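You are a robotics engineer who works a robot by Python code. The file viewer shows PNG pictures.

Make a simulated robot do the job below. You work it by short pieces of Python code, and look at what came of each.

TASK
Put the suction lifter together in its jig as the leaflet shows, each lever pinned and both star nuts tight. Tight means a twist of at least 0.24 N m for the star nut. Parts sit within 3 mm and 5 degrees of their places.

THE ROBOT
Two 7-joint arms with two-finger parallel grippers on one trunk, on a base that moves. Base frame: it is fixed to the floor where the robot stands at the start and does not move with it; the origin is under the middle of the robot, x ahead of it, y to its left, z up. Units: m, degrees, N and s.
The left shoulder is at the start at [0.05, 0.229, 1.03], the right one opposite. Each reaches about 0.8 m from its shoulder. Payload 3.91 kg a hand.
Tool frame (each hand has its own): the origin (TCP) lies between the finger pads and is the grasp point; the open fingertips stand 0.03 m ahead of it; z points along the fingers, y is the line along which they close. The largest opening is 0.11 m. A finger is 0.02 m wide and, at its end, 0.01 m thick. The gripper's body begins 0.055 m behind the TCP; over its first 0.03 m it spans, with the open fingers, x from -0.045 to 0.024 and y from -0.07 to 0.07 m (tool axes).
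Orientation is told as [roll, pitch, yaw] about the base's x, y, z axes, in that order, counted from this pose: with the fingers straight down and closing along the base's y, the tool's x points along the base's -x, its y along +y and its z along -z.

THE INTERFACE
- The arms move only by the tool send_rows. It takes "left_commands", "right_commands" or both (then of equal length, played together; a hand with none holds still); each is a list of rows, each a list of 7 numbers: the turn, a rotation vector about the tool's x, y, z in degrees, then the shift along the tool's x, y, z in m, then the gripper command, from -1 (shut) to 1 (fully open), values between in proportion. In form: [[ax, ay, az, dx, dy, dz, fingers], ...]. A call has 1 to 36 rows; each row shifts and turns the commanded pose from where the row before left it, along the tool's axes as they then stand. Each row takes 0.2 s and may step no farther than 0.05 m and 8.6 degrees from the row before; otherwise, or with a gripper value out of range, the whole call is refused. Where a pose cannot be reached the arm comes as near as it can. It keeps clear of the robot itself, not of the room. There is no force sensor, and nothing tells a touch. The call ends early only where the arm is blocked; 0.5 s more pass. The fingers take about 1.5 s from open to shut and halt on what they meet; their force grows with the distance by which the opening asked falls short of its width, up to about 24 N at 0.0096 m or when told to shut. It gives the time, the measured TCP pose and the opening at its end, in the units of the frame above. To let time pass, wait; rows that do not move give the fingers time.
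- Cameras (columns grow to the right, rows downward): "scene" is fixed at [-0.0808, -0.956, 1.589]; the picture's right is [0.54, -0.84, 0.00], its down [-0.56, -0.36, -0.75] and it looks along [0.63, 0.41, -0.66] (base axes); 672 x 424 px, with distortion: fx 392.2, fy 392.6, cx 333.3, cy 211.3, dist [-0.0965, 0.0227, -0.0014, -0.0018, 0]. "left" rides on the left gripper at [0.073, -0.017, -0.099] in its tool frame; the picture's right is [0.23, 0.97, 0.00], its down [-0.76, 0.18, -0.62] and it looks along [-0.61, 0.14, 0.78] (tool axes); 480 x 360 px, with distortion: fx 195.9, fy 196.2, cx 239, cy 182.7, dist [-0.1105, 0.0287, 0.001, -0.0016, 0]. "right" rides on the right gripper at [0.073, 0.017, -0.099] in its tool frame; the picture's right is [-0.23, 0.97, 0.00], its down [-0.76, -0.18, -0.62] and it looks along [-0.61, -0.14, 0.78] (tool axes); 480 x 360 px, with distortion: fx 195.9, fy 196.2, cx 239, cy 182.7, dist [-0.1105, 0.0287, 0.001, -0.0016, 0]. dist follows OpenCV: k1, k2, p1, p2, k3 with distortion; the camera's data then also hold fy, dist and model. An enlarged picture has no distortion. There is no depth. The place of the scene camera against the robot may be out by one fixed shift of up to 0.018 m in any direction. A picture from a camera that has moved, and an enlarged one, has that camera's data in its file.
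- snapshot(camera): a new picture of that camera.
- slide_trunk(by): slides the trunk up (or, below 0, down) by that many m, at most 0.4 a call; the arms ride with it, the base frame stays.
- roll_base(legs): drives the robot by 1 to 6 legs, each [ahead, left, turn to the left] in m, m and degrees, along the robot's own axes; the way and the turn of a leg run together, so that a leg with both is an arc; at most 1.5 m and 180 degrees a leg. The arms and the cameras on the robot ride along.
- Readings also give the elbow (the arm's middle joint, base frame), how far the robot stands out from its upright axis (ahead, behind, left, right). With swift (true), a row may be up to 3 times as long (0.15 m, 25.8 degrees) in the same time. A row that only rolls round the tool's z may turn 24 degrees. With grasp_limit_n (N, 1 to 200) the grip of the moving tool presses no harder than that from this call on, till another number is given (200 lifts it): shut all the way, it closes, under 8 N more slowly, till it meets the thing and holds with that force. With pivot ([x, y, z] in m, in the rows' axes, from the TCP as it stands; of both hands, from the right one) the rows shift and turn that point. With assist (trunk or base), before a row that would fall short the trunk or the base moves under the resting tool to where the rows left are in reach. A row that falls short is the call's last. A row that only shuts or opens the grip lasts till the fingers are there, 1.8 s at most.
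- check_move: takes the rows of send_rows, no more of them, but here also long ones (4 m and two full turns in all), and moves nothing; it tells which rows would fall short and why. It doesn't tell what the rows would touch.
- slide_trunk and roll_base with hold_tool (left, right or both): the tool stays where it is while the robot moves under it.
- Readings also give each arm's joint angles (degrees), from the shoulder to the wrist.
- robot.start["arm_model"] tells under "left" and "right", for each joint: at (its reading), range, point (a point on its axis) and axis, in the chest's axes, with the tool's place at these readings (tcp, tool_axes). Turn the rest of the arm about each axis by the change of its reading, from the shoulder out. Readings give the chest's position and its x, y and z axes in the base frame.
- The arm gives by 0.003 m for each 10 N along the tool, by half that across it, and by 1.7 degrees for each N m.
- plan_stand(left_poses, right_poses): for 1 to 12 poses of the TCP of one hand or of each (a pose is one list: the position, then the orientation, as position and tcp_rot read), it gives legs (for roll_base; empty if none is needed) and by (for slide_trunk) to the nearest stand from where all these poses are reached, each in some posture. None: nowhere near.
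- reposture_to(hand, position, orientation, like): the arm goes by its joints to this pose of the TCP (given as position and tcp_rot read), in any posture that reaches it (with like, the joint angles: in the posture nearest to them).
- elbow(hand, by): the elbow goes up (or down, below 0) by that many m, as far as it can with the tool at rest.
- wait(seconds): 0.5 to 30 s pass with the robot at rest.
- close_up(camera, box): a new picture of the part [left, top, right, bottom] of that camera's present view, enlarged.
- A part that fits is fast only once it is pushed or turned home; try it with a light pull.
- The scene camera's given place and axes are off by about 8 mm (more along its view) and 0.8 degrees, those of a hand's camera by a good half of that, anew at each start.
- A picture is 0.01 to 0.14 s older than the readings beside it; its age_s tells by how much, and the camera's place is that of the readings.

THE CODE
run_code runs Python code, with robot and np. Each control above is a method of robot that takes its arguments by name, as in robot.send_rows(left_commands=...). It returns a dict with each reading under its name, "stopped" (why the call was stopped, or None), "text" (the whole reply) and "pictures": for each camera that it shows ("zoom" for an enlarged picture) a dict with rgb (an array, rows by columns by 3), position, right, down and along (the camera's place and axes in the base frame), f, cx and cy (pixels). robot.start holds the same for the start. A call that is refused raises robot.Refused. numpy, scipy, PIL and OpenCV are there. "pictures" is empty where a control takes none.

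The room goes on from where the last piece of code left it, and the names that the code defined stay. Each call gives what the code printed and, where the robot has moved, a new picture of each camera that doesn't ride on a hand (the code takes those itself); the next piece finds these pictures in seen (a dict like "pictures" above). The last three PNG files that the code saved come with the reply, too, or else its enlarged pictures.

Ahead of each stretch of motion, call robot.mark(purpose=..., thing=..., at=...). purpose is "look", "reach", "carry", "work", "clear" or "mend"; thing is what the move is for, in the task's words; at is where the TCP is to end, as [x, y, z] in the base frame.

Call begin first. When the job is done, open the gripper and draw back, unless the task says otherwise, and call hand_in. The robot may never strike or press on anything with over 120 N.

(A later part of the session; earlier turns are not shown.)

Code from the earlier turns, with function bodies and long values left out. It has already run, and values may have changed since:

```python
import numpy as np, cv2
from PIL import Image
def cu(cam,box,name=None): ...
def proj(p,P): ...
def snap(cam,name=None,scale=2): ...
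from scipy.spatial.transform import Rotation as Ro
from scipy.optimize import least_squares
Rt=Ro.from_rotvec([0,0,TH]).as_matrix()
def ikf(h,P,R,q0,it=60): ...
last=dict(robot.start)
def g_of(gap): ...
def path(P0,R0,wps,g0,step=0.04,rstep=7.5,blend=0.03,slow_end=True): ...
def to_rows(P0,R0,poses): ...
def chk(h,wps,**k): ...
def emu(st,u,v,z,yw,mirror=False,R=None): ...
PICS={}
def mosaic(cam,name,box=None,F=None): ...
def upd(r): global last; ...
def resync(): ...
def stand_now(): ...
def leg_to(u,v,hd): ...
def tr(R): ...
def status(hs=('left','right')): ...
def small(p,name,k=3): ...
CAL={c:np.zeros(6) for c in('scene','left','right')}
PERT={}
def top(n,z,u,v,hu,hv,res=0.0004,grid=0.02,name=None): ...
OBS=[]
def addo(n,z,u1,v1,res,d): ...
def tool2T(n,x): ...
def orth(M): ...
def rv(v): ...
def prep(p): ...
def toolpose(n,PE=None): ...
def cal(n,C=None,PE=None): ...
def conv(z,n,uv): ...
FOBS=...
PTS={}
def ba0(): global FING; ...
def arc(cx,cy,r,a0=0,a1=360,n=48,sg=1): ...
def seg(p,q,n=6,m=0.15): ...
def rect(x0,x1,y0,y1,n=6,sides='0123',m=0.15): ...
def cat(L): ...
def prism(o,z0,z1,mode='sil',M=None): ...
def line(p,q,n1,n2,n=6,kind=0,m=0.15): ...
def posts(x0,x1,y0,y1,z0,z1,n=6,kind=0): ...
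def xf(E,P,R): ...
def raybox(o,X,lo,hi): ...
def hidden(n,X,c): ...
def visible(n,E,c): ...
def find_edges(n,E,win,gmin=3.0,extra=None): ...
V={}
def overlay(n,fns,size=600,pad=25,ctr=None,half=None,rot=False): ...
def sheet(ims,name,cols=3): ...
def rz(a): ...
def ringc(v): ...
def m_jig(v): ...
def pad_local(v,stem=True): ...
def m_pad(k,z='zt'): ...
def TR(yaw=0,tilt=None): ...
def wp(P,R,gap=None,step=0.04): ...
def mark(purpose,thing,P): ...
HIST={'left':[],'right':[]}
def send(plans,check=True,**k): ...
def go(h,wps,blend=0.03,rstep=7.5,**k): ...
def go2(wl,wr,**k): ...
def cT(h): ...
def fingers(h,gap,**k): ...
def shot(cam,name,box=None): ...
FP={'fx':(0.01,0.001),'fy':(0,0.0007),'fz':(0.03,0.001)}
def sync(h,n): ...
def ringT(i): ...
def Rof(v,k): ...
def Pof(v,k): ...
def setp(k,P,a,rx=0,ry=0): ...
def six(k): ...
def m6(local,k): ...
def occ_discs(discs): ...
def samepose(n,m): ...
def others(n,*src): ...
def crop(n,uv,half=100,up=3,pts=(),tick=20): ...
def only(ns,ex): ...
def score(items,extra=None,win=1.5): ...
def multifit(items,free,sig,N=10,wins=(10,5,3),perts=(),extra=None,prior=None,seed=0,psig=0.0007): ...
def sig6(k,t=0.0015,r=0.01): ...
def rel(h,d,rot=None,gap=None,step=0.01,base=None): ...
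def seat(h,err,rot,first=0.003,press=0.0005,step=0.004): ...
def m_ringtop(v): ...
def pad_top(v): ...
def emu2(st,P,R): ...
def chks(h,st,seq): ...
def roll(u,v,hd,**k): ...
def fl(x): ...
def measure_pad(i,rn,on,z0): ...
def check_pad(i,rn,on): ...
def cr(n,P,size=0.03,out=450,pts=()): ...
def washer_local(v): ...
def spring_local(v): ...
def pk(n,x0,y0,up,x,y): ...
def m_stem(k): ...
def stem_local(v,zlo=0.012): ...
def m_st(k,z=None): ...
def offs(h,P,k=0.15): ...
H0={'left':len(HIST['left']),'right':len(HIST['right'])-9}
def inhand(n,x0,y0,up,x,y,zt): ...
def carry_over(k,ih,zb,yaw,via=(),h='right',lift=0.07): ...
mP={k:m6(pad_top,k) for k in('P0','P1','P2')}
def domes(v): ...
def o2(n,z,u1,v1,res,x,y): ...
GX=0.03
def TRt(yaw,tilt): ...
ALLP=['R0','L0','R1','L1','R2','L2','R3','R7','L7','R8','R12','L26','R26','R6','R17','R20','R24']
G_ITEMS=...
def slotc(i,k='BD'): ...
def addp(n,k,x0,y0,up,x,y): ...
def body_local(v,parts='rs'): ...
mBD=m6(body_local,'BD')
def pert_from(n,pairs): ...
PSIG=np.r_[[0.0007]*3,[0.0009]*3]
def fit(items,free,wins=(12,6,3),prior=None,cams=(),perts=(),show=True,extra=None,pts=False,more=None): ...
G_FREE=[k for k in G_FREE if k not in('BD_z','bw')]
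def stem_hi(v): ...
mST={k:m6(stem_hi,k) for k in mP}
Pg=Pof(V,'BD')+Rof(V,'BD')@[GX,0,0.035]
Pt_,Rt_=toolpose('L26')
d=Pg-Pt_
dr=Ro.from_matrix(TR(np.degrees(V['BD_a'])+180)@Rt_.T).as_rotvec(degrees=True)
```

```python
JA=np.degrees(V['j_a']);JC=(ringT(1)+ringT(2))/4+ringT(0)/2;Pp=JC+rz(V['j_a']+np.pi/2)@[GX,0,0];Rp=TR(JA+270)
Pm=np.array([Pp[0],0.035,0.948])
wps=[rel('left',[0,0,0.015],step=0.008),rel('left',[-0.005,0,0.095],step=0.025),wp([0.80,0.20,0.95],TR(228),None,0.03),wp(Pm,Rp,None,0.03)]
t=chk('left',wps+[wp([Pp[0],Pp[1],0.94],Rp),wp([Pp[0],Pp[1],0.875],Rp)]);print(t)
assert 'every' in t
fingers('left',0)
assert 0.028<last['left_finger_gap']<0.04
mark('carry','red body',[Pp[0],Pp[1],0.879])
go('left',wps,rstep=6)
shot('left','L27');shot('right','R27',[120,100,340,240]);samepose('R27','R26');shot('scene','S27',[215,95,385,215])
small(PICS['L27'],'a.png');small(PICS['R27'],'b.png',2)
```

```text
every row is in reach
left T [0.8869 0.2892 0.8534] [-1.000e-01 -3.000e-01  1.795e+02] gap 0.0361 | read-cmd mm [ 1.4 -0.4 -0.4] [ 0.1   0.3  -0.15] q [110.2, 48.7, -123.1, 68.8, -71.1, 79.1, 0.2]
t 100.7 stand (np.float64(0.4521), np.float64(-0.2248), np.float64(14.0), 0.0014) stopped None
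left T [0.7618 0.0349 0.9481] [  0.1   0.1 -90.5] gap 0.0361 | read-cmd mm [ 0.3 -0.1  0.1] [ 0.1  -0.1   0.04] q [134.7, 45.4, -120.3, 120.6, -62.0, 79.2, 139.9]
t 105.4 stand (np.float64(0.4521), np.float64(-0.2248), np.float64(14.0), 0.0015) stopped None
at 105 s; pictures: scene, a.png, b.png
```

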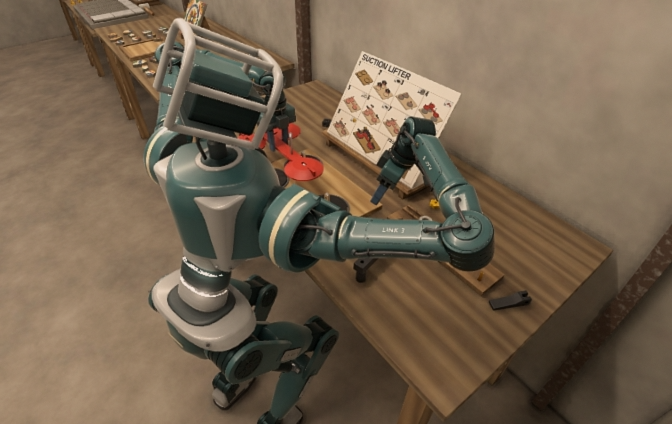

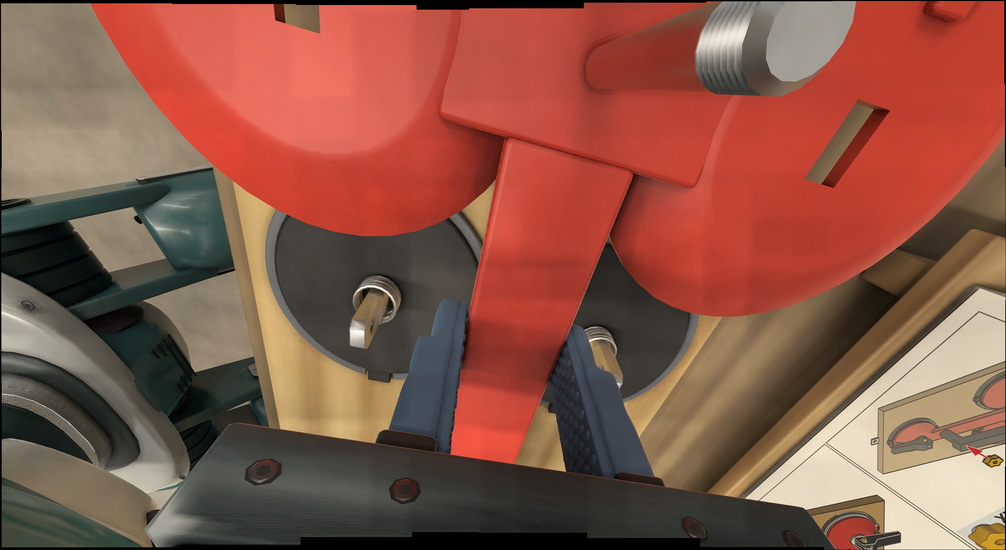

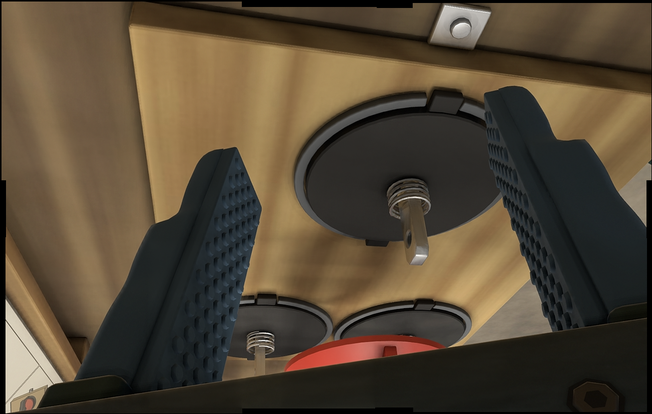

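```python
def notred(P,c):
    uv=proj(c,P);h,w=c['rgb'].shape[:2];m=np.ones(len(P),bool)
    for dx,dy in((0,0),(7,0),(-7,0),(0,7),(0,-7)):
        px=c['rgb'][np.clip(uv[:,1]+dy,0,h-1).astype(int),np.clip(uv[:,0]+dx,0,w-1).astype(int)].astype(float)
        m&=~(px[:,0]>1.75*px[:,1]+8)
    return m
multifit([(m_ringtop,['L27'])],[],{},N=8,perts=['L27'],psig=0.001,extra=notred)
P,R=toolpose('L27');setp('HB',P+R@[0,0,0.035]-rz(V['j_a']+np.pi/2)@[GX,0,0],V['j_a']+np.pi/2);mHB=m6(body_local,'HB')
others('S27','L27')
multifit([(mHB,['L27','S27'])],six('HB'),sig6('HB',0.001,0.004),N=12,wins=(20,10,5,3))
Rh=R.T@Rof(V,'HB');Ph=R.T@(Pof(V,'HB')-P);print('in hand',(Ph*1000).round(2),Ro.from_matrix(Rh@np.diag([1,-1,-1])).as_rotvec(degrees=True).round(2))
for k,i,ps in(('P1',1,['L27']),('P2',2,['L27','L26','S26'])):
    V[k+'_u'],V[k+'_v']=ringT(i)[:2]
    multifit([(mP[k],ps),(mST[k],ps)],[k+'_u',k+'_v',k+'_a'],sig6(k,0.0005,0.005),N=6,wins=(5,3),prior={k+'_a':(V['j_a']+np.pi/2,0.01)},extra=notred)
    print(k,((Pof(V,k)-ringT(i))*1000).round(2))
sheet([overlay('L27',[mHB],900,ctr=P+R@[0.05,0.0,0.03],half=1400),overlay('S27',[mHB],900,pad=40)],'a.png',2)
sheet([overlay('L27',[mP['P1'],mST['P1']],600),overlay('L27',[mP['P2'],mST['P2']],600)],'b.png',2)
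```

```text
scores [38, 38, 38, 38, 38, 25, 38, 38]
{'L27': [0.6, -0.2, 0.1]}
L27:49/0.26
scores [123, 123, 123, 122, 123, 123, 123, 123, 123, 122, 123, 122]
HB_u=762.49(0.07) HB_v=5.13(0.03) HB_z=913.08(0.08) HB_a=89.56(0.02) HB_rx=0.40(0.05) HB_ry=-0.14(0.05)
L27:52/0.22 S27:99/0.26
in hand [-29.86   0.15  35.09] [-0.08  0.2   0.02]
scores [41, 41, 41, 41, 41, 41]
P1_u=695.27(0.07) P1_v=1.87(0.09) P1_a=89.27(0.15)
L27:25/0.37 L27:28/0.21
P1 [1.3000e-01 6.0000e-01 8.3759e+02]
scores [110, 111, 110, 111, 111, 111]
P2_u=829.07(0.08) P2_v=-0.72(0.15) P2_a=89.59(0.11)
L27:16/0.53 L26:45/1.05 S26:48/0.45 L26:28/0.54 S26:28/0.22
P2 [-3.0000e-01 -7.3000e-01  8.3759e+02]
at 105 s; pictures: a.png, b.png
```

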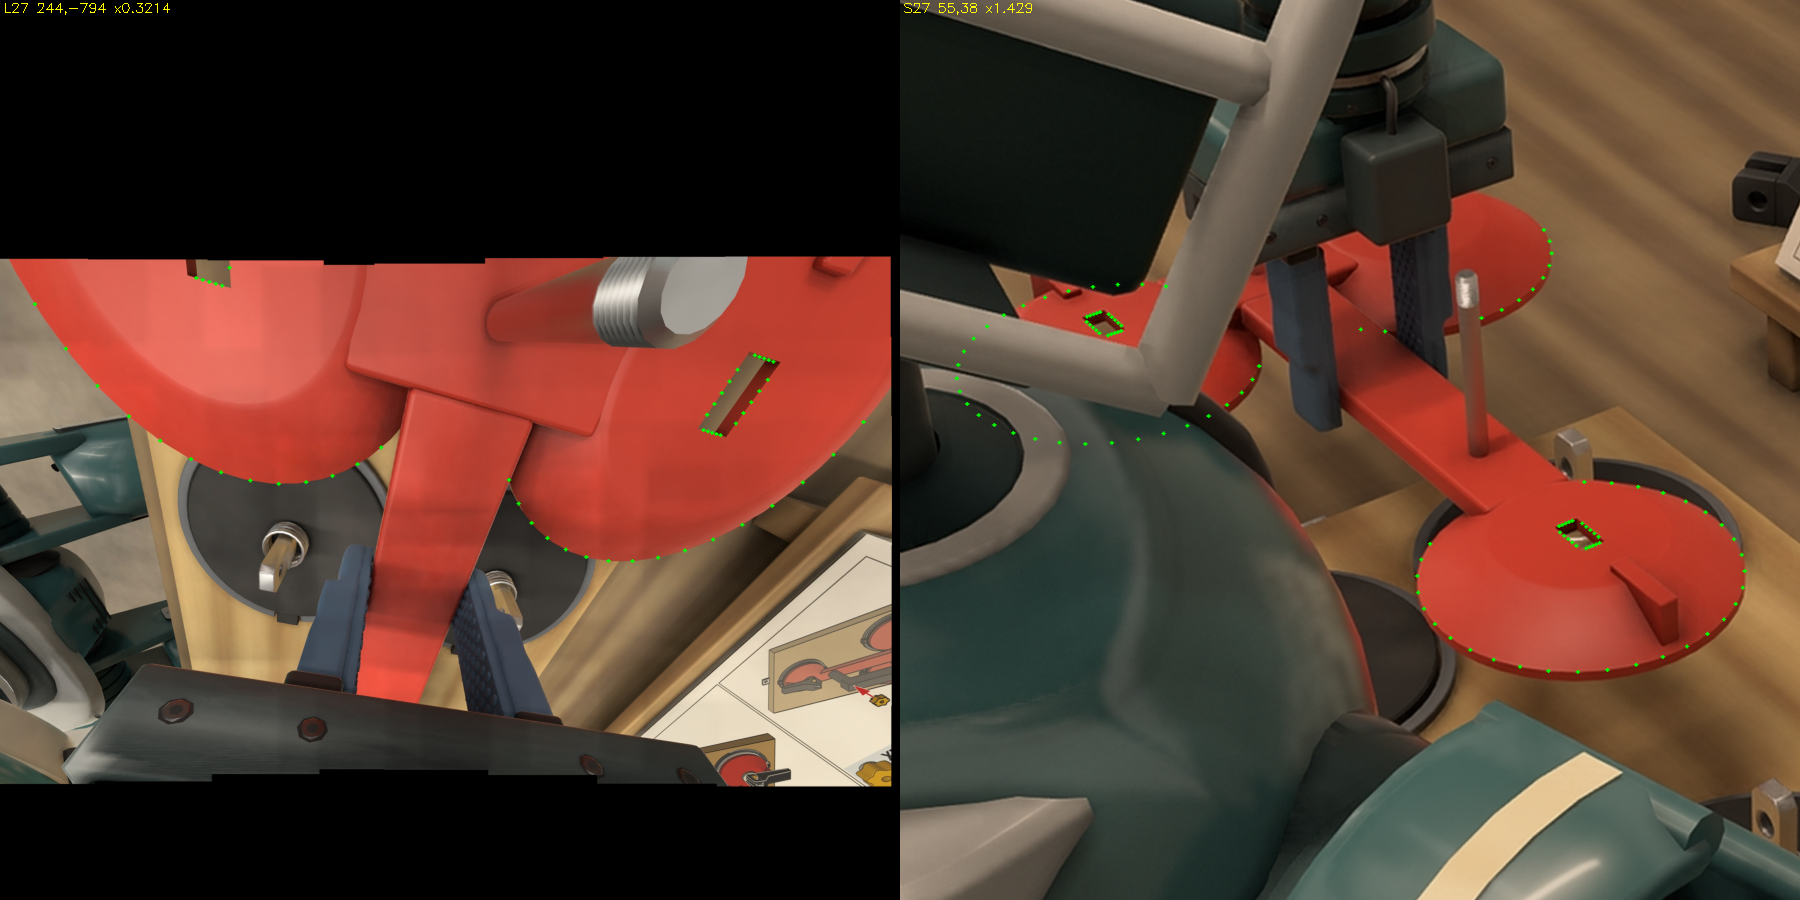

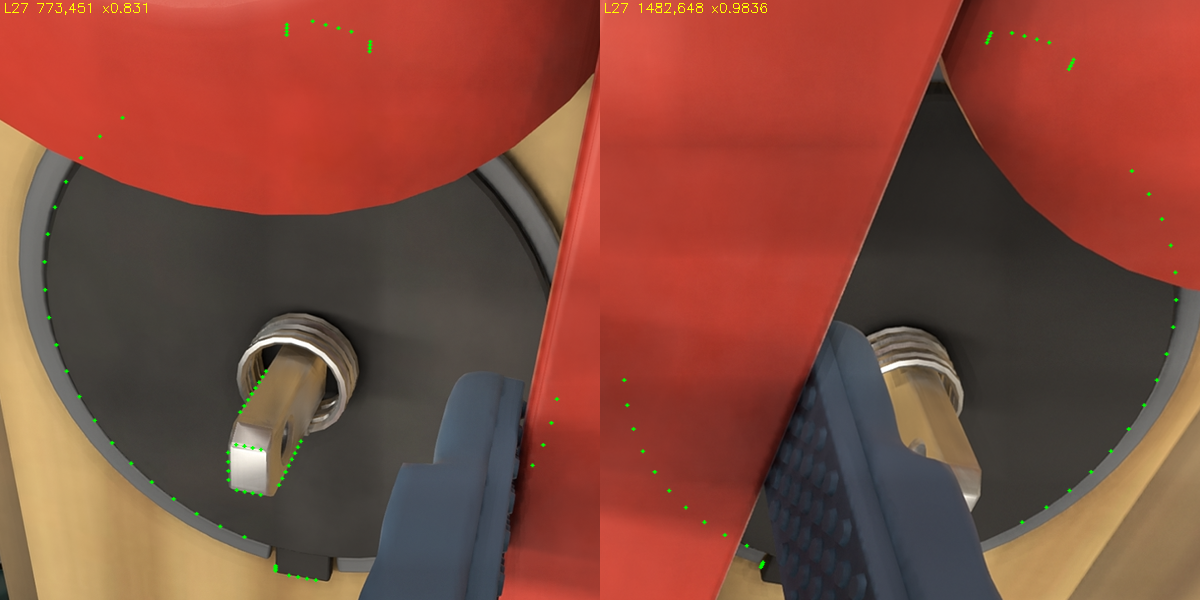

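```python
V['P0_u'],V['P0_v']=ringT(0)[:2]+[-0.0006,0.0008]
def body_target(z):
    S=np.array([Pof(V,k)[:2] for k in('P0','P2','P1')]);m=(S[1]+S[2])/2;a=np.arctan2(*(m-S[0])[::-1]);c=(m+S[0])/2
    return np.array([c[0],c[1],z]),rz(a)
def delta_tool(h,n,Pobj,Robj,Ptg,Rtg,rgain=1.0):
    """commanded pose that brings the held object from (Pobj,Robj) to (Ptg,Rtg); n = picture giving the true tool pose"""
    Pt_,_=toolpose(n);D=rv(Ro.from_matrix(Rtg@Robj.T).as_rotvec()*rgain);Pn=Ptg+D@(Pt_-Pobj);Pc,Rc=cT(h)
    return Pc+(Pn-Pt_),D@Rc
Pb,Rb=body_target(0.880);print(Pb,np.degrees(np.arctan2(Rb[1,0],Rb[0,0])))
Pn,Rn=delta_tool('left','L27',Pof(V,'HB'),Rof(V,'HB'),Pb,Rb,0.8);print(Pn,tr(Rt@Rn))
go('left',[wp(Pn+[0,0,0.033],Rn,None,0.025),wp(Pn+[0,0,0.004],Rn,None,0.01),wp(Pn,Rn,None,0.004)],blend=0.008)
shot('left','L28');shot('right','R28',[120,100,340,240]);samepose('R28','R26');shot('scene','S28',[250,120,385,215])
small(PICS['L28'],'a.png');small(PICS['R28'],'b.png',2)
```

```text
[ 0.76085842 -0.11156278  0.88      ] 89.32808085350874
[ 0.76002105 -0.08149391  0.91474741] [ -0.11  -0.32 -90.72]
left T [ 0.7606 -0.0816  0.9151] [ -0.4  -0.4 -91. ] gap 0.0361 | read-cmd mm [ 0.5 -0.1  0.4] [-0.07  0.29 -0.28] q [130.0, 24.7, -116.2, 120.3, -60.1, 67.6, 156.3]
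t 107.8 stand (np.float64(0.4521), np.float64(-0.2248), np.float64(14.0), 0.0014) stopped None
at 108 s; pictures: scene, a.png, b.png
```

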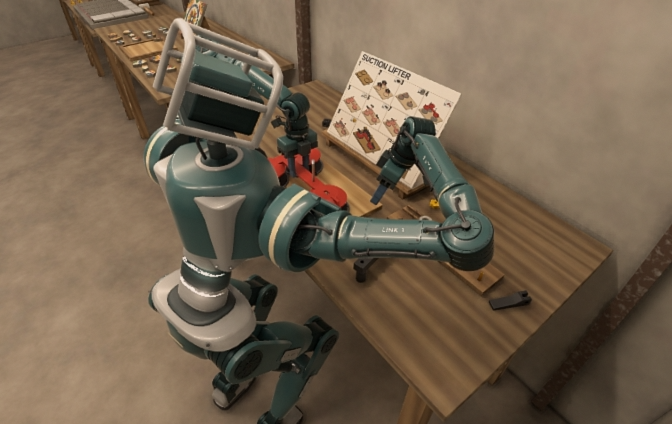

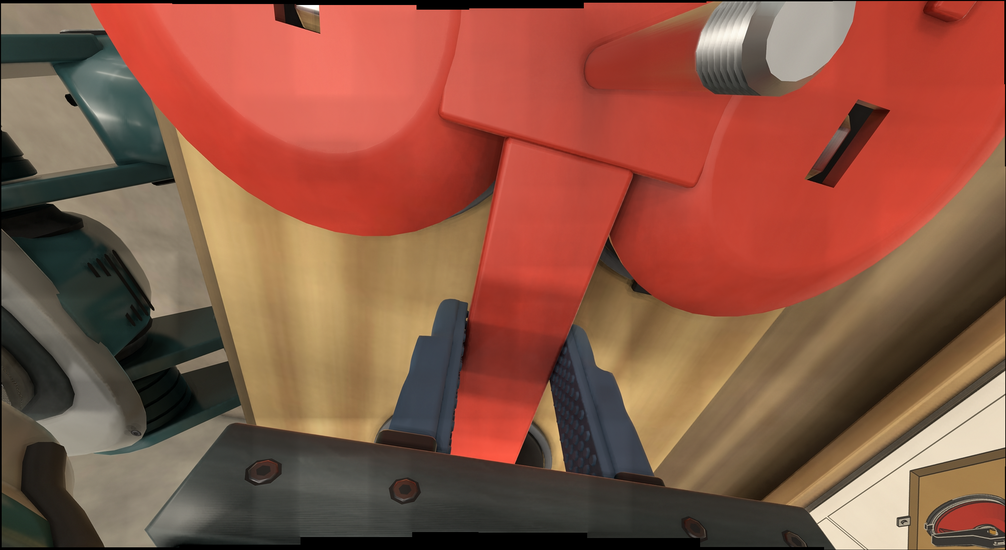

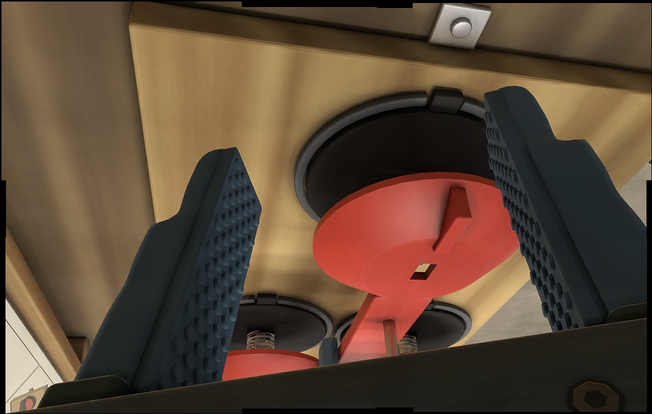

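```python
INH=(Ph,Rh)
def held(local,n,inh):
    def f(v):
        P,R=toolpose(n,v.get('_PE'));return xf(local(v),P+R@inh[0],R@inh[1])
    return f
def fit_held(n,local,inh,obs,static,N=6,extra=None):
    """left/right tool pose n from: held part seen by other cameras (obs), fixed things seen by own camera (static)"""
    k=n+'h'
    P,R=toolpose(n);setp(k,P,0)
    Ptool,Rtool=PICS[n]['Pt0'],PICS[n]['Rt0']
    def fn(v):
        Rr=rv(np.array([v[k+'_rx'],v[k+'_ry'],v[k+'_a']]))@Rtool;return xf(local(v),Pof(v,k)+Rr@inh[0],Rr@inh[1])
    def more(v,cc,PE):
        pe=PE[n];return np.r_[(Pof(v,k)-Ptool-pe[:3])/1e-5,(np.array([v[k+'_rx'],v[k+'_ry'],v[k+'_a']])-pe[3:])/1e-5]
    items=[(fn,obs)]+[(s,[n]) for s in static];best=None;rng=np.random.default_rng(0);sc=[]
    ex=(lambda P,c: extra(P,c) if c['name']==n else np.ones(len(P),bool)) if extra else None
    for i in range(N):
        PERT[n]=np.r_[rng.normal(size=3)*0.0007*(i>0),0,0,0];setp(k,Ptool+PERT[n][:3],0)
        fit(items,six(k),wins=(8,4,3),perts=[n],extra=ex,more=more,show=False);s=score(items,ex);sc.append(round(s))
        if best is None or s>best[0]:best=(s,PERT[n].copy(),{q:V[q] for q in six(k)})
    PERT[n]=best[1];V.update(best[2]);print(sc);fit(items,six(k),wins=(3,),perts=[n],extra=ex,more=more)
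    P,R=toolpose(n);return P+R@inh[0],R@inh[1],fn
others('S28','L28');others('R28','L28')
Pb_,Rb_,fnb=fit_held('L28',body_local,INH,['R28','S28'],[m_ringtop],extra=notred)
def slot_err(Pb_,Rb_):
    for k,i in(('P0',0),('P2',1),('P1',2)):
        x,y=domes(V)[i];s=Pb_+Rb_@[x,y,V['bh']];print(k,'slot-stem',((s-Pof(V,k)-[0,0,V['sh']])*1000).round(2))
slot_err(Pb_,Rb_)
def stemtop(v): return prism(rect(-v['stp'],v['stp'],-v['st'],v['st'],8,m=0.0),None,v['sh'],'all')
mTop={k:m6(stemtop,k) for k in mP}
sheet([overlay(n,[mTop[k],fnb],450,ctr=Pof(V,k)+[0,0,0.061],half=h) for n,k,h in(('L28','P2',180),('L28','P1',180),('R28','P0',60),('S28','P2',40))],'a.png',4)
```

```text
[81, 81, 81, 80, 81, 81]
L28h_u=760.48(0.13) L28h_v=-80.92(0.14) L28h_z=915.15(0.13) L28h_a=-0.03(0.04) L28h_rx=-0.03(0.04) L28h_ry=-0.05(0.04)
{'L28': [-0.2, 0.7, 0.3]}
R28:40/0.41 S28:63/0.71 L28:22/0.88
P0 slot-stem [-1.33  0.28  8.22]
P2 slot-stem [-0.15  1.18  7.35]
P1 slot-stem [-0.46  0.78  7.94]
at 108 s; pictures: a.png
```

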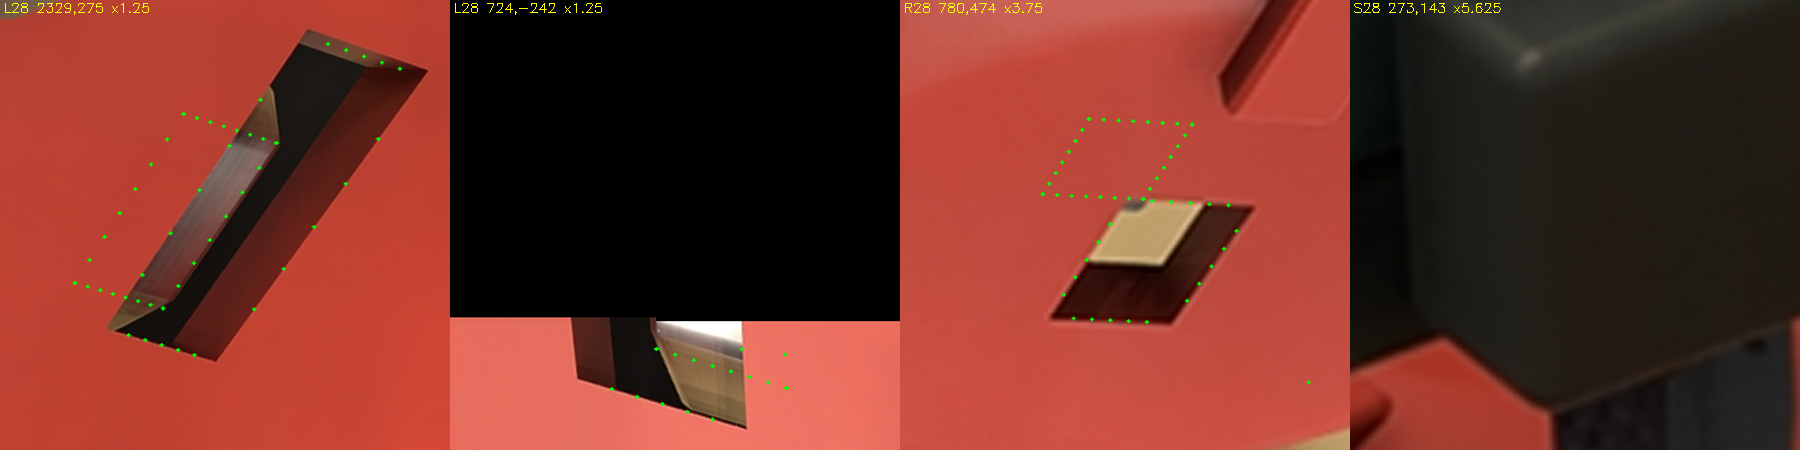

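```python
go('left',[rel('left',[0.0007,-0.0004,-0.0025],[0.1,0.1,0.26])])
shot('left','L29');shot('right','R29',[120,100,340,240]);samepose('R29','R26');shot('scene','S29',[250,120,385,215]);others('S29','L29');others('R29','L29')
Pb_,Rb_,fnb=fit_held('L29',body_local,INH,['R29','S29'],[m_ringtop],extra=notred);slot_err(Pb_,Rb_)
sheet([overlay(n,[mTop[k],fnb],450,ctr=Pof(V,k)+[0,0,0.061],half=h) for n,k,h in(('L29','P2',180),('L29','P1',180),('R29','P0',60))],'a.png',3)
```

```text
left T [ 0.7615 -0.0816  0.912 ] [ -0.2  -0.3 -90.6] gap 0.0361 | read-cmd mm [ 0.8  0.3 -0.2] [-0.08 -0.01 -0.14] q [129.8, 24.5, -116.5, 120.3, -60.6, 67.1, 156.8]
t 108.4 stand (np.float64(0.4521), np.float64(-0.2248), np.float64(14.0), 0.0014) stopped None
[78, 78, 78, 78, 78, 78]
L29h_u=761.46(0.13) L29h_v=-81.05(0.15) L29h_z=911.79(0.15) L29h_a=0.00(0.04) L29h_rx=0.02(0.04) L29h_ry=-0.01(0.04)
{'L29': [-0.6, 0.6, -0.3]}
R29:40/0.17 S29:66/0.65 L29:21/1.84
P0 slot-stem [0.42 0.16 4.63]
P2 slot-stem [0.46 1.42 4.33]
P1 slot-stem [0.13 0.33 4.5 ]
at 108 s; pictures: scene, a.png
```

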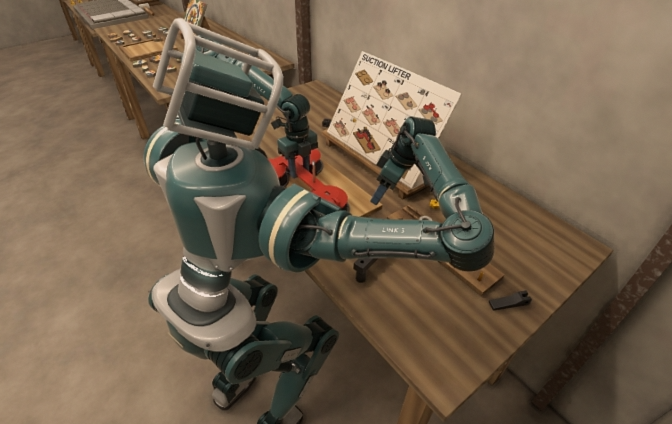

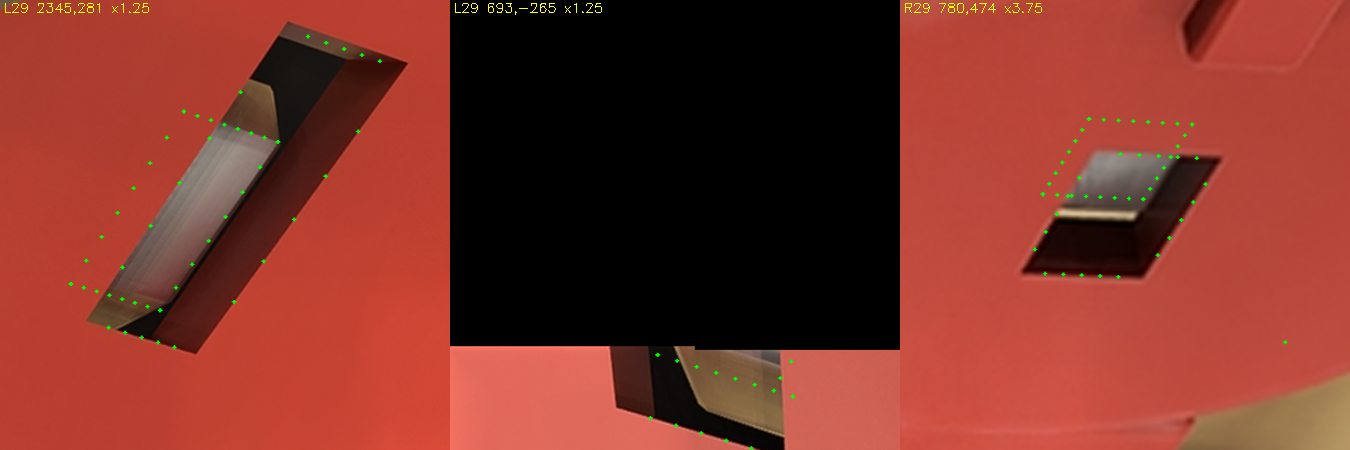

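```python
def slot_edges(Pb_,Rb_,i,z):
    x,y=domes(V)[i];xy,n=rect(x-V['sa'],x+V['sa'],y-V['sb'],y+V['sb'],9,m=0);return [Pb_+Rb_@[a,b,z] for a,b in xy]
c0=Pof(V,'P0')+[0,0,0.058]
sheet([overlay('R27',[mTop['P0']],600,ctr=c0,half=50),overlay('R29',[mTop['P0']],600,ctr=c0,half=50),cr('R29',c0,0.012,600,slot_edges(Pb_,Rb_,0,V['bh']-0.0035))],'a.png')
sheet([cr('L29',Pof(V,'P2')+[0,0,0.059],0.012,600,slot_edges(Pb_,Rb_,1,V['bh']-0.0035)),cr('L29',Pof(V,'P1')+[0,-0.005,0.059],0.012,600,slot_edges(Pb_,Rb_,2,V['bh']-0.0035))],'b.png',2)
```

```text
at 108 s; pictures: a.png, b.png
```

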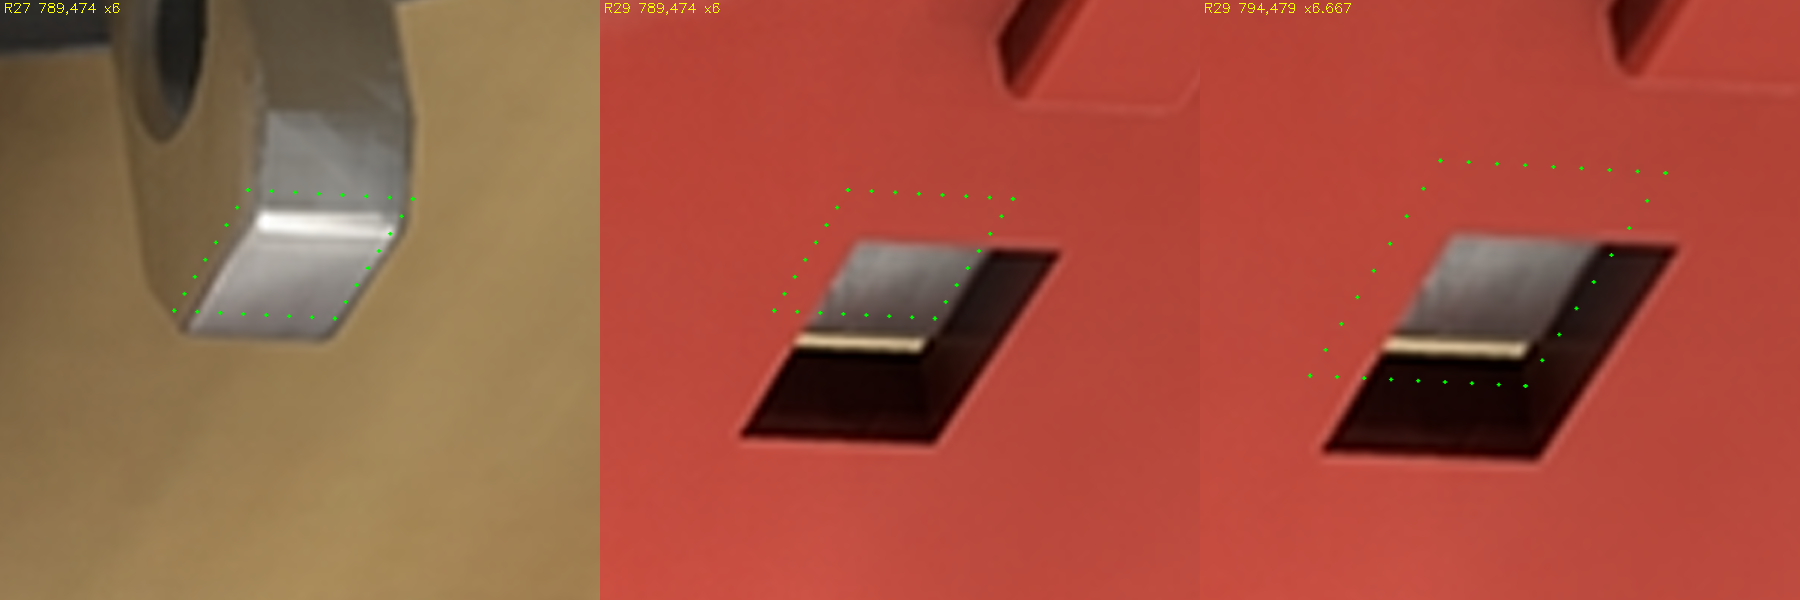

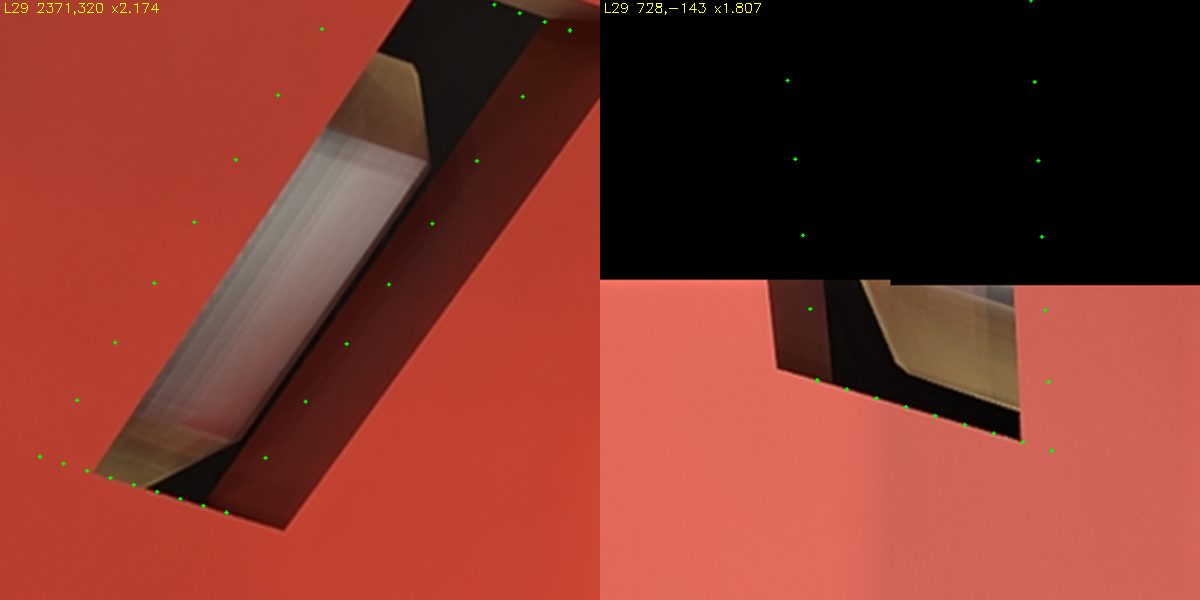

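```python
go('left',[rel('left',[0.0001,-0.0003,-0.0003],[0,0,-0.15]),rel('left',[0.0001,-0.0003,-0.0065],[0,0,-0.15],step=0.002)],blend=0.0005)
a=cu('left',[300,30,440,135]);b=cu('right',[190,150,290,225]);c_=cu('left',[100,0,200,75])
Image.fromarray(np.hstack([cv2.resize(x['rgb'],(480,360)) for x in(a,b,c_)])).save('a.png')
```

```text
left T [ 0.7623 -0.082   0.9059] [ -0.2  -0.7 -90.6] gap 0.036 | read-cmd mm [1.5 0.2 0.2] [-0.48 -0.01  0.01] q [129.1, 24.4, -116.9, 120.6, -61.3, 66.2, 157.1]
t 109.6 stand (np.float64(0.4521), np.float64(-0.2248), np.float64(14.0), 0.0014) stopped None
at 110 s; pictures: scene, a.png
```

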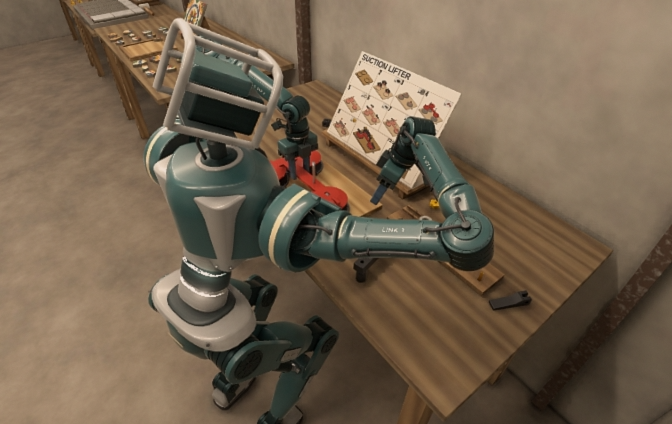

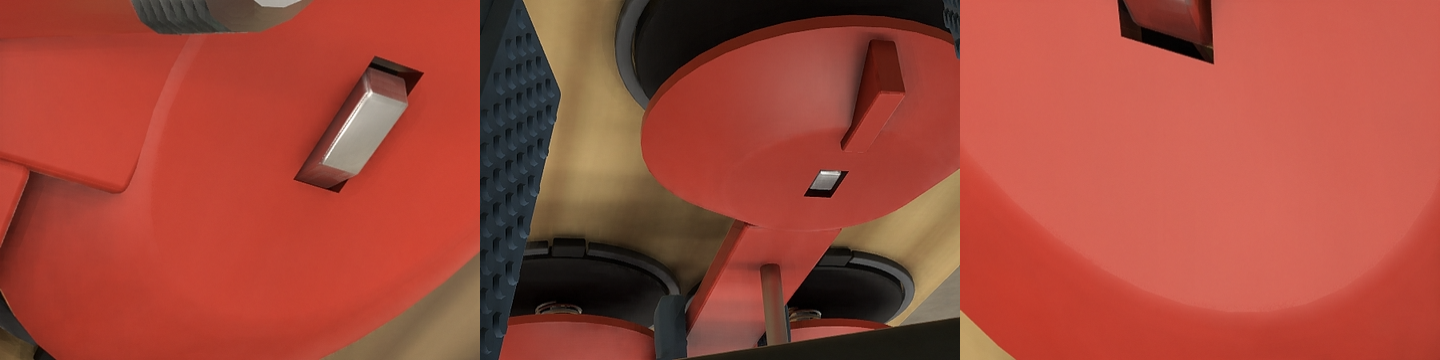

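```python
shot('left','L30',[100,0,480,200]);shot('right','R30',[120,100,340,240]);samepose('R30','R26');shot('scene','S30',[250,120,385,215]);others('S30','L30');others('R30','L30')
P,R=toolpose('L30');setp('HB',P+R@INH[0],V['j_a']+np.pi/2,-0.015,0)
multifit([(mHB,['R30','S30','L30'])],six('HB'),sig6('HB',0.001,0.008),N=12,wins=(20,10,5,3));slot_err(Pof(V,'HB'),Rof(V,'HB'))
sheet([overlay('R27',[mTop['P0']],500,ctr=c0,half=50),overlay('R29',[mTop['P0']],500,ctr=c0,half=50),overlay('R30',[mTop['P0']],500,ctr=c0,half=50)],'a.png')
```

```text
scores [93, 93, 92, 93, 93, 81, 91, 93, 91, 90, 93, 92]
HB_u=761.33(0.09) HB_v=-112.09(0.05) HB_z=872.40(0.08) HB_a=89.24(0.03) HB_rx=-1.20(0.04) HB_ry=0.24(0.07)
R30:40/0.19 S30:60/0.68 L30:44/0.60
P0 slot-stem [ 0.39 -0.42  2.43]
P2 slot-stem [ 0.9   0.64 -2.54]
P1 slot-stem [ 0.58 -0.16 -2.01]
at 110 s; pictures: a.png
```

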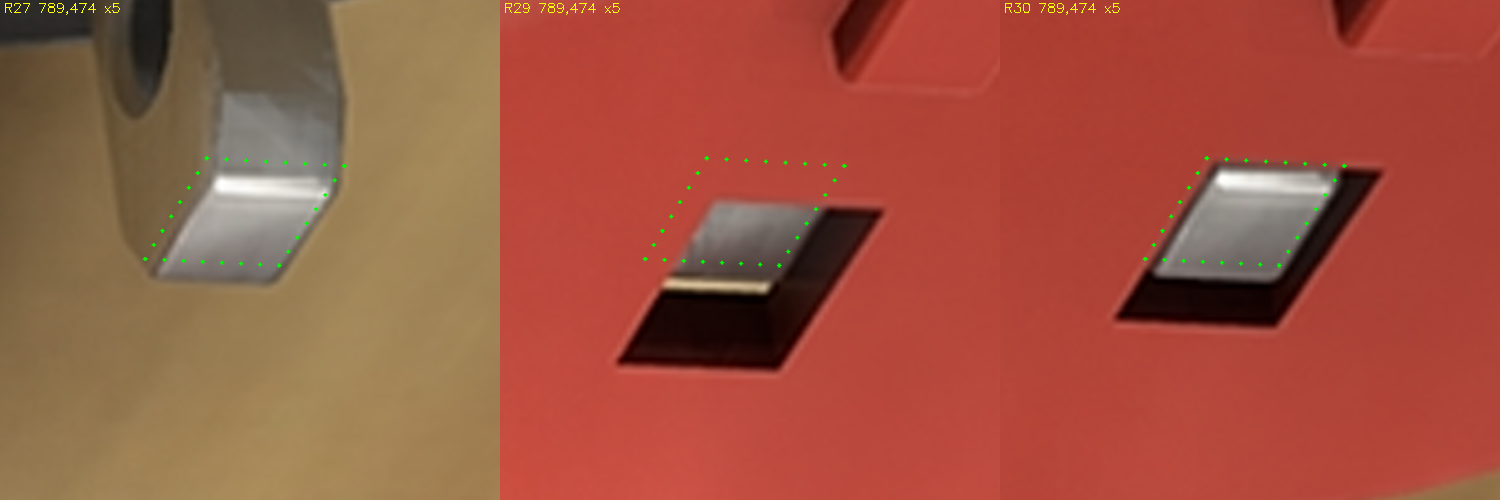

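```python
go('left',[rel('left',[-0.0005,0.0013,0.0],step=0.0007)])
shot('left','L31',[100,0,480,200]);shot('right','R31',[120,100,340,240]);samepose('R31','R26');shot('scene','S31',[250,120,385,215]);others('S31','L31');others('R31','L31')
multifit([(mHB,['R31','S31','L31'])],six('HB'),sig6('HB',0.001,0.008),N=8,wins=(20,10,5,3));slot_err(Pof(V,'HB'),Rof(V,'HB'))
sheet([overlay('R31',[mTop['P0']],500,ctr=c0,half=50),overlay('L31',[mTop['P2']],500,ctr=Pof(V,'P2')+[0,0,0.056],half=200),cr('R31',[0.76,-0.2,0.86],0.1,500)],'a.png')
```

```text
left T [ 0.7615 -0.0805  0.9066] [ -0.2  -0.3 -90.6] gap 0.036 | read-cmd mm [1.2 0.4 0.9] [-0.08 -0.01  0.01] q [129.3, 24.5, -117.1, 120.8, -61.4, 66.4, 157.1]
t 110.3 stand (np.float64(0.4521), np.float64(-0.2248), np.float64(14.0), 0.0014) stopped None
scores [77, 84, 78, 82, 77, 77, 77, 89]
HB_u=760.78(0.06) HB_v=-111.23(0.03) HB_z=871.93(0.07) HB_a=89.13(0.02) HB_rx=-0.86(0.04) HB_ry=0.40(0.08)
R31:40/0.43 S31:61/0.84 L31:39/0.29
P0 slot-stem [-0.32  0.31  1.31]
P2 slot-stem [ 0.6   1.26 -2.54]
P1 slot-stem [ 0.28  0.7  -1.64]
at 110 s; pictures: scene, a.png
```

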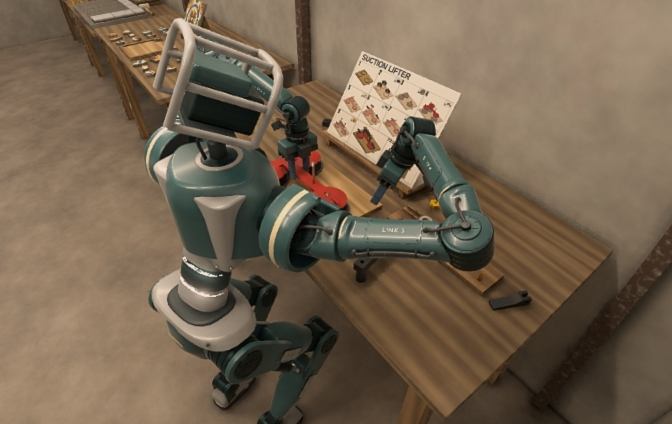

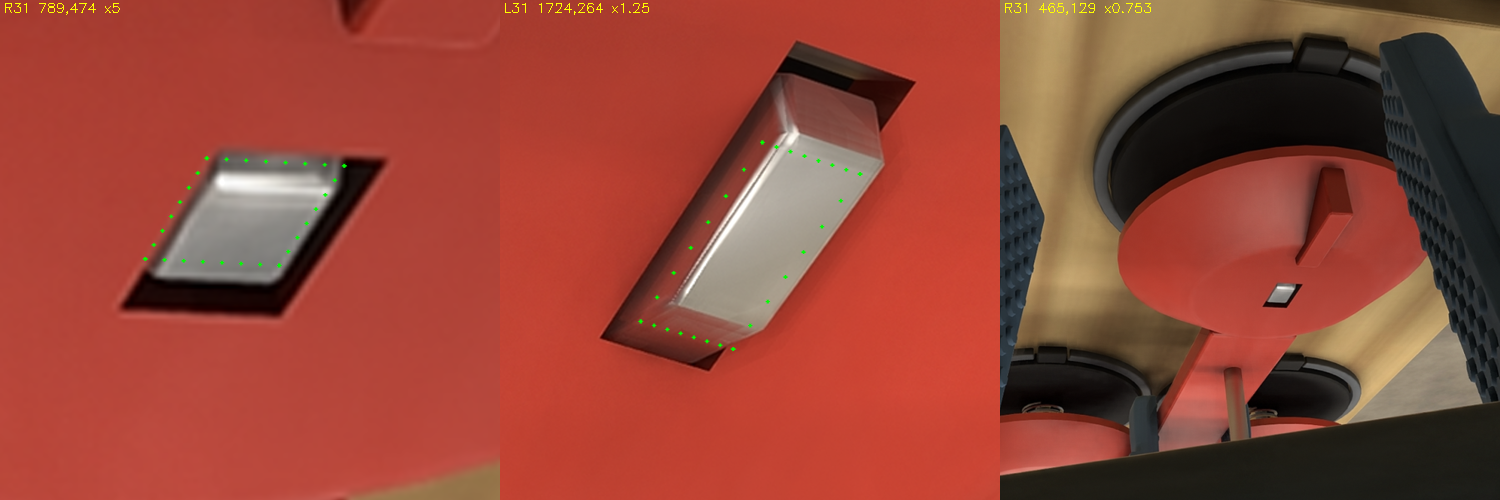

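```python
go('left',[rel('left',[-0.0002,-0.0001,-0.003],[0.8,-0.25,0.1],step=0.002),rel('left',[-0.0002,-0.0002,-0.016],[0.8,-0.25,0.1],step=0.004)],blend=0.0005)
shot('left','L32',[100,0,480,200]);shot('right','R32',[120,100,340,240]);samepose('R32','R26');shot('scene','S32',[250,120,385,215]);others('S32','L32');others('R32','L32')
V['HB_z']-=0.016;V['HB_rx']=0;V['HB_ry']=0.002
multifit([(mHB,['R32','S32','L32'])],six('HB'),sig6('HB',0.001,0.008),N=8,wins=(20,10,5,3),extra=None);slot_err(Pof(V,'HB'),Rof(V,'HB'))
sheet([cr('R32',[0.76,-0.2,0.86],0.1,700),cr('S32',[0.76,-0.1,0.86],0.16,700)],'a.png',2)
```

```text
left T [ 0.7608 -0.0806  0.8911] [ -0.1   0.3 -90.6] gap 0.036 | read-cmd mm [0.7 0.5 1.4] [-0.28  0.13 -0.09] q [128.0, 23.2, -118.6, 121.4, -63.9, 64.6, 158.8]
t 111.6 stand (np.float64(0.4521), np.float64(-0.2248), np.float64(14.0), 0.0014) stopped None
scores [83, 83, 83, 82, 83, 83, 82, 83]
HB_u=760.57(0.07) HB_v=-110.30(0.04) HB_z=856.33(0.07) HB_a=89.39(0.03) HB_rx=-0.32(0.04) HB_ry=0.01(0.06)
R32:40/0.34 S32:50/1.08 L32:45/0.39
P0 slot-stem [ -0.17   1.02 -15.36]
P2 slot-stem [ -0.25   2.31 -16.61]
P1 slot-stem [ -0.57   1.15 -16.61]
at 112 s; pictures: scene, a.png
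```

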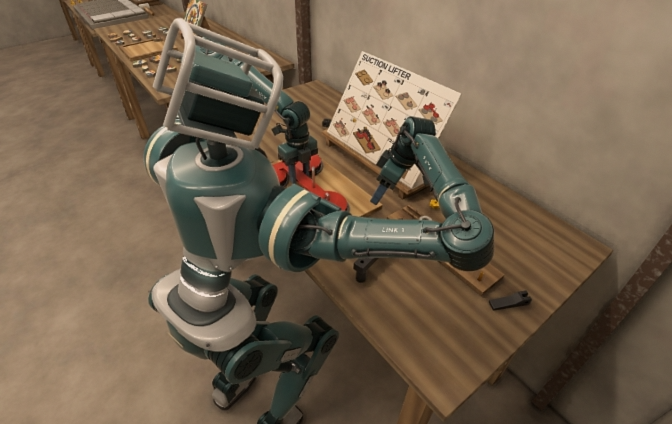

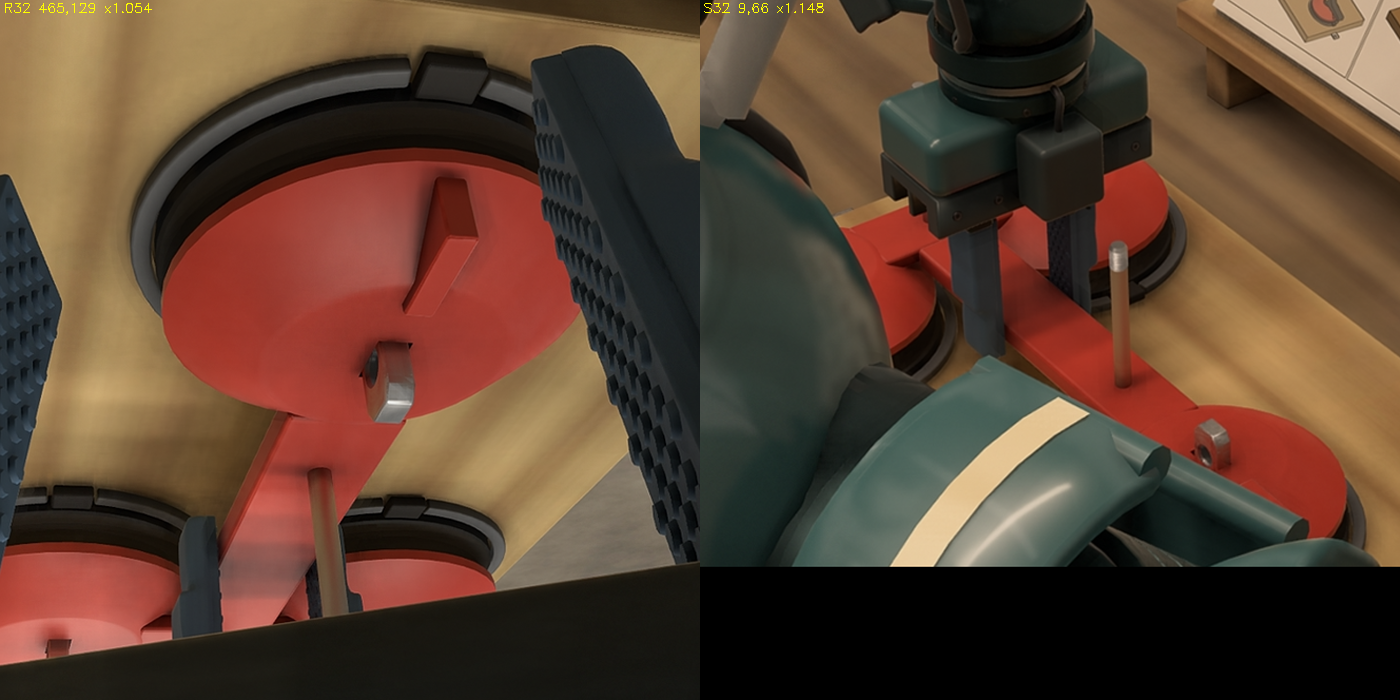

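```python
go('left',[rel('left',[0.0002,-0.0009,-0.008],[0.15,0,0],step=0.004),rel('left',[0.0002,-0.0009,-0.0133],[0.15,0,0],step=0.0025)],blend=0.0005)
shot('left','L33',[100,0,480,200]);shot('right','R33',[120,100,340,240]);samepose('R33','R26');shot('scene','S33',[250,120,385,215]);others('S33','L33');others('R33','L33')
V['HB_z']-=0.0125;V['HB_rx']=0;V['HB_v']-=0.0007
multifit([(mHB,['R33','S33','L33'])],six('HB'),sig6('HB',0.001,0.008),N=8,wins=(20,10,5,3),extra=None);slot_err(Pof(V,'HB'),Rof(V,'HB'));print('pad top',V['zj']+0.007,'nominal',JC)
sheet([overlay('R33',[mHB],700,ctr=[0.76,-0.2,0.86],half=330),overlay('S33',[mHB],700,ctr=[0.76,-0.1,0.86],half=300)],'a.png',2)
```

```text
left T [ 0.7608 -0.0818  0.8795] [  0.1   0.7 -90.5] gap 0.036 | read-cmd mm [0.5 0.2 3.1] [-0.03 -0.07  0.01] q [127.0, 22.2, -119.5, 121.6, -65.5, 63.3, 159.9]
t 112.8 stand (np.float64(0.4521), np.float64(-0.2248), np.float64(14.0), 0.0016) stopped None
scores [86, 86, 68, 86, 86, 86, 86, 86]
HB_u=760.53(0.07) HB_v=-111.54(0.04) HB_z=844.50(0.07) HB_a=89.33(0.03) HB_rx=-0.17(0.04) HB_ry=0.09(0.06)
R33:40/0.47 S33:49/0.66 L33:44/0.42
P0 slot-stem [ -0.3   -0.27 -27.47]
P2 slot-stem [ -0.14   0.95 -28.25]
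P1 slot-stem [ -0.46  -0.07 -28.06]
pad top 0.8435886986363543 nominal [ 0.76120038 -0.11193024  0.        ]
at 113 s; pictures: scene, a.png
```

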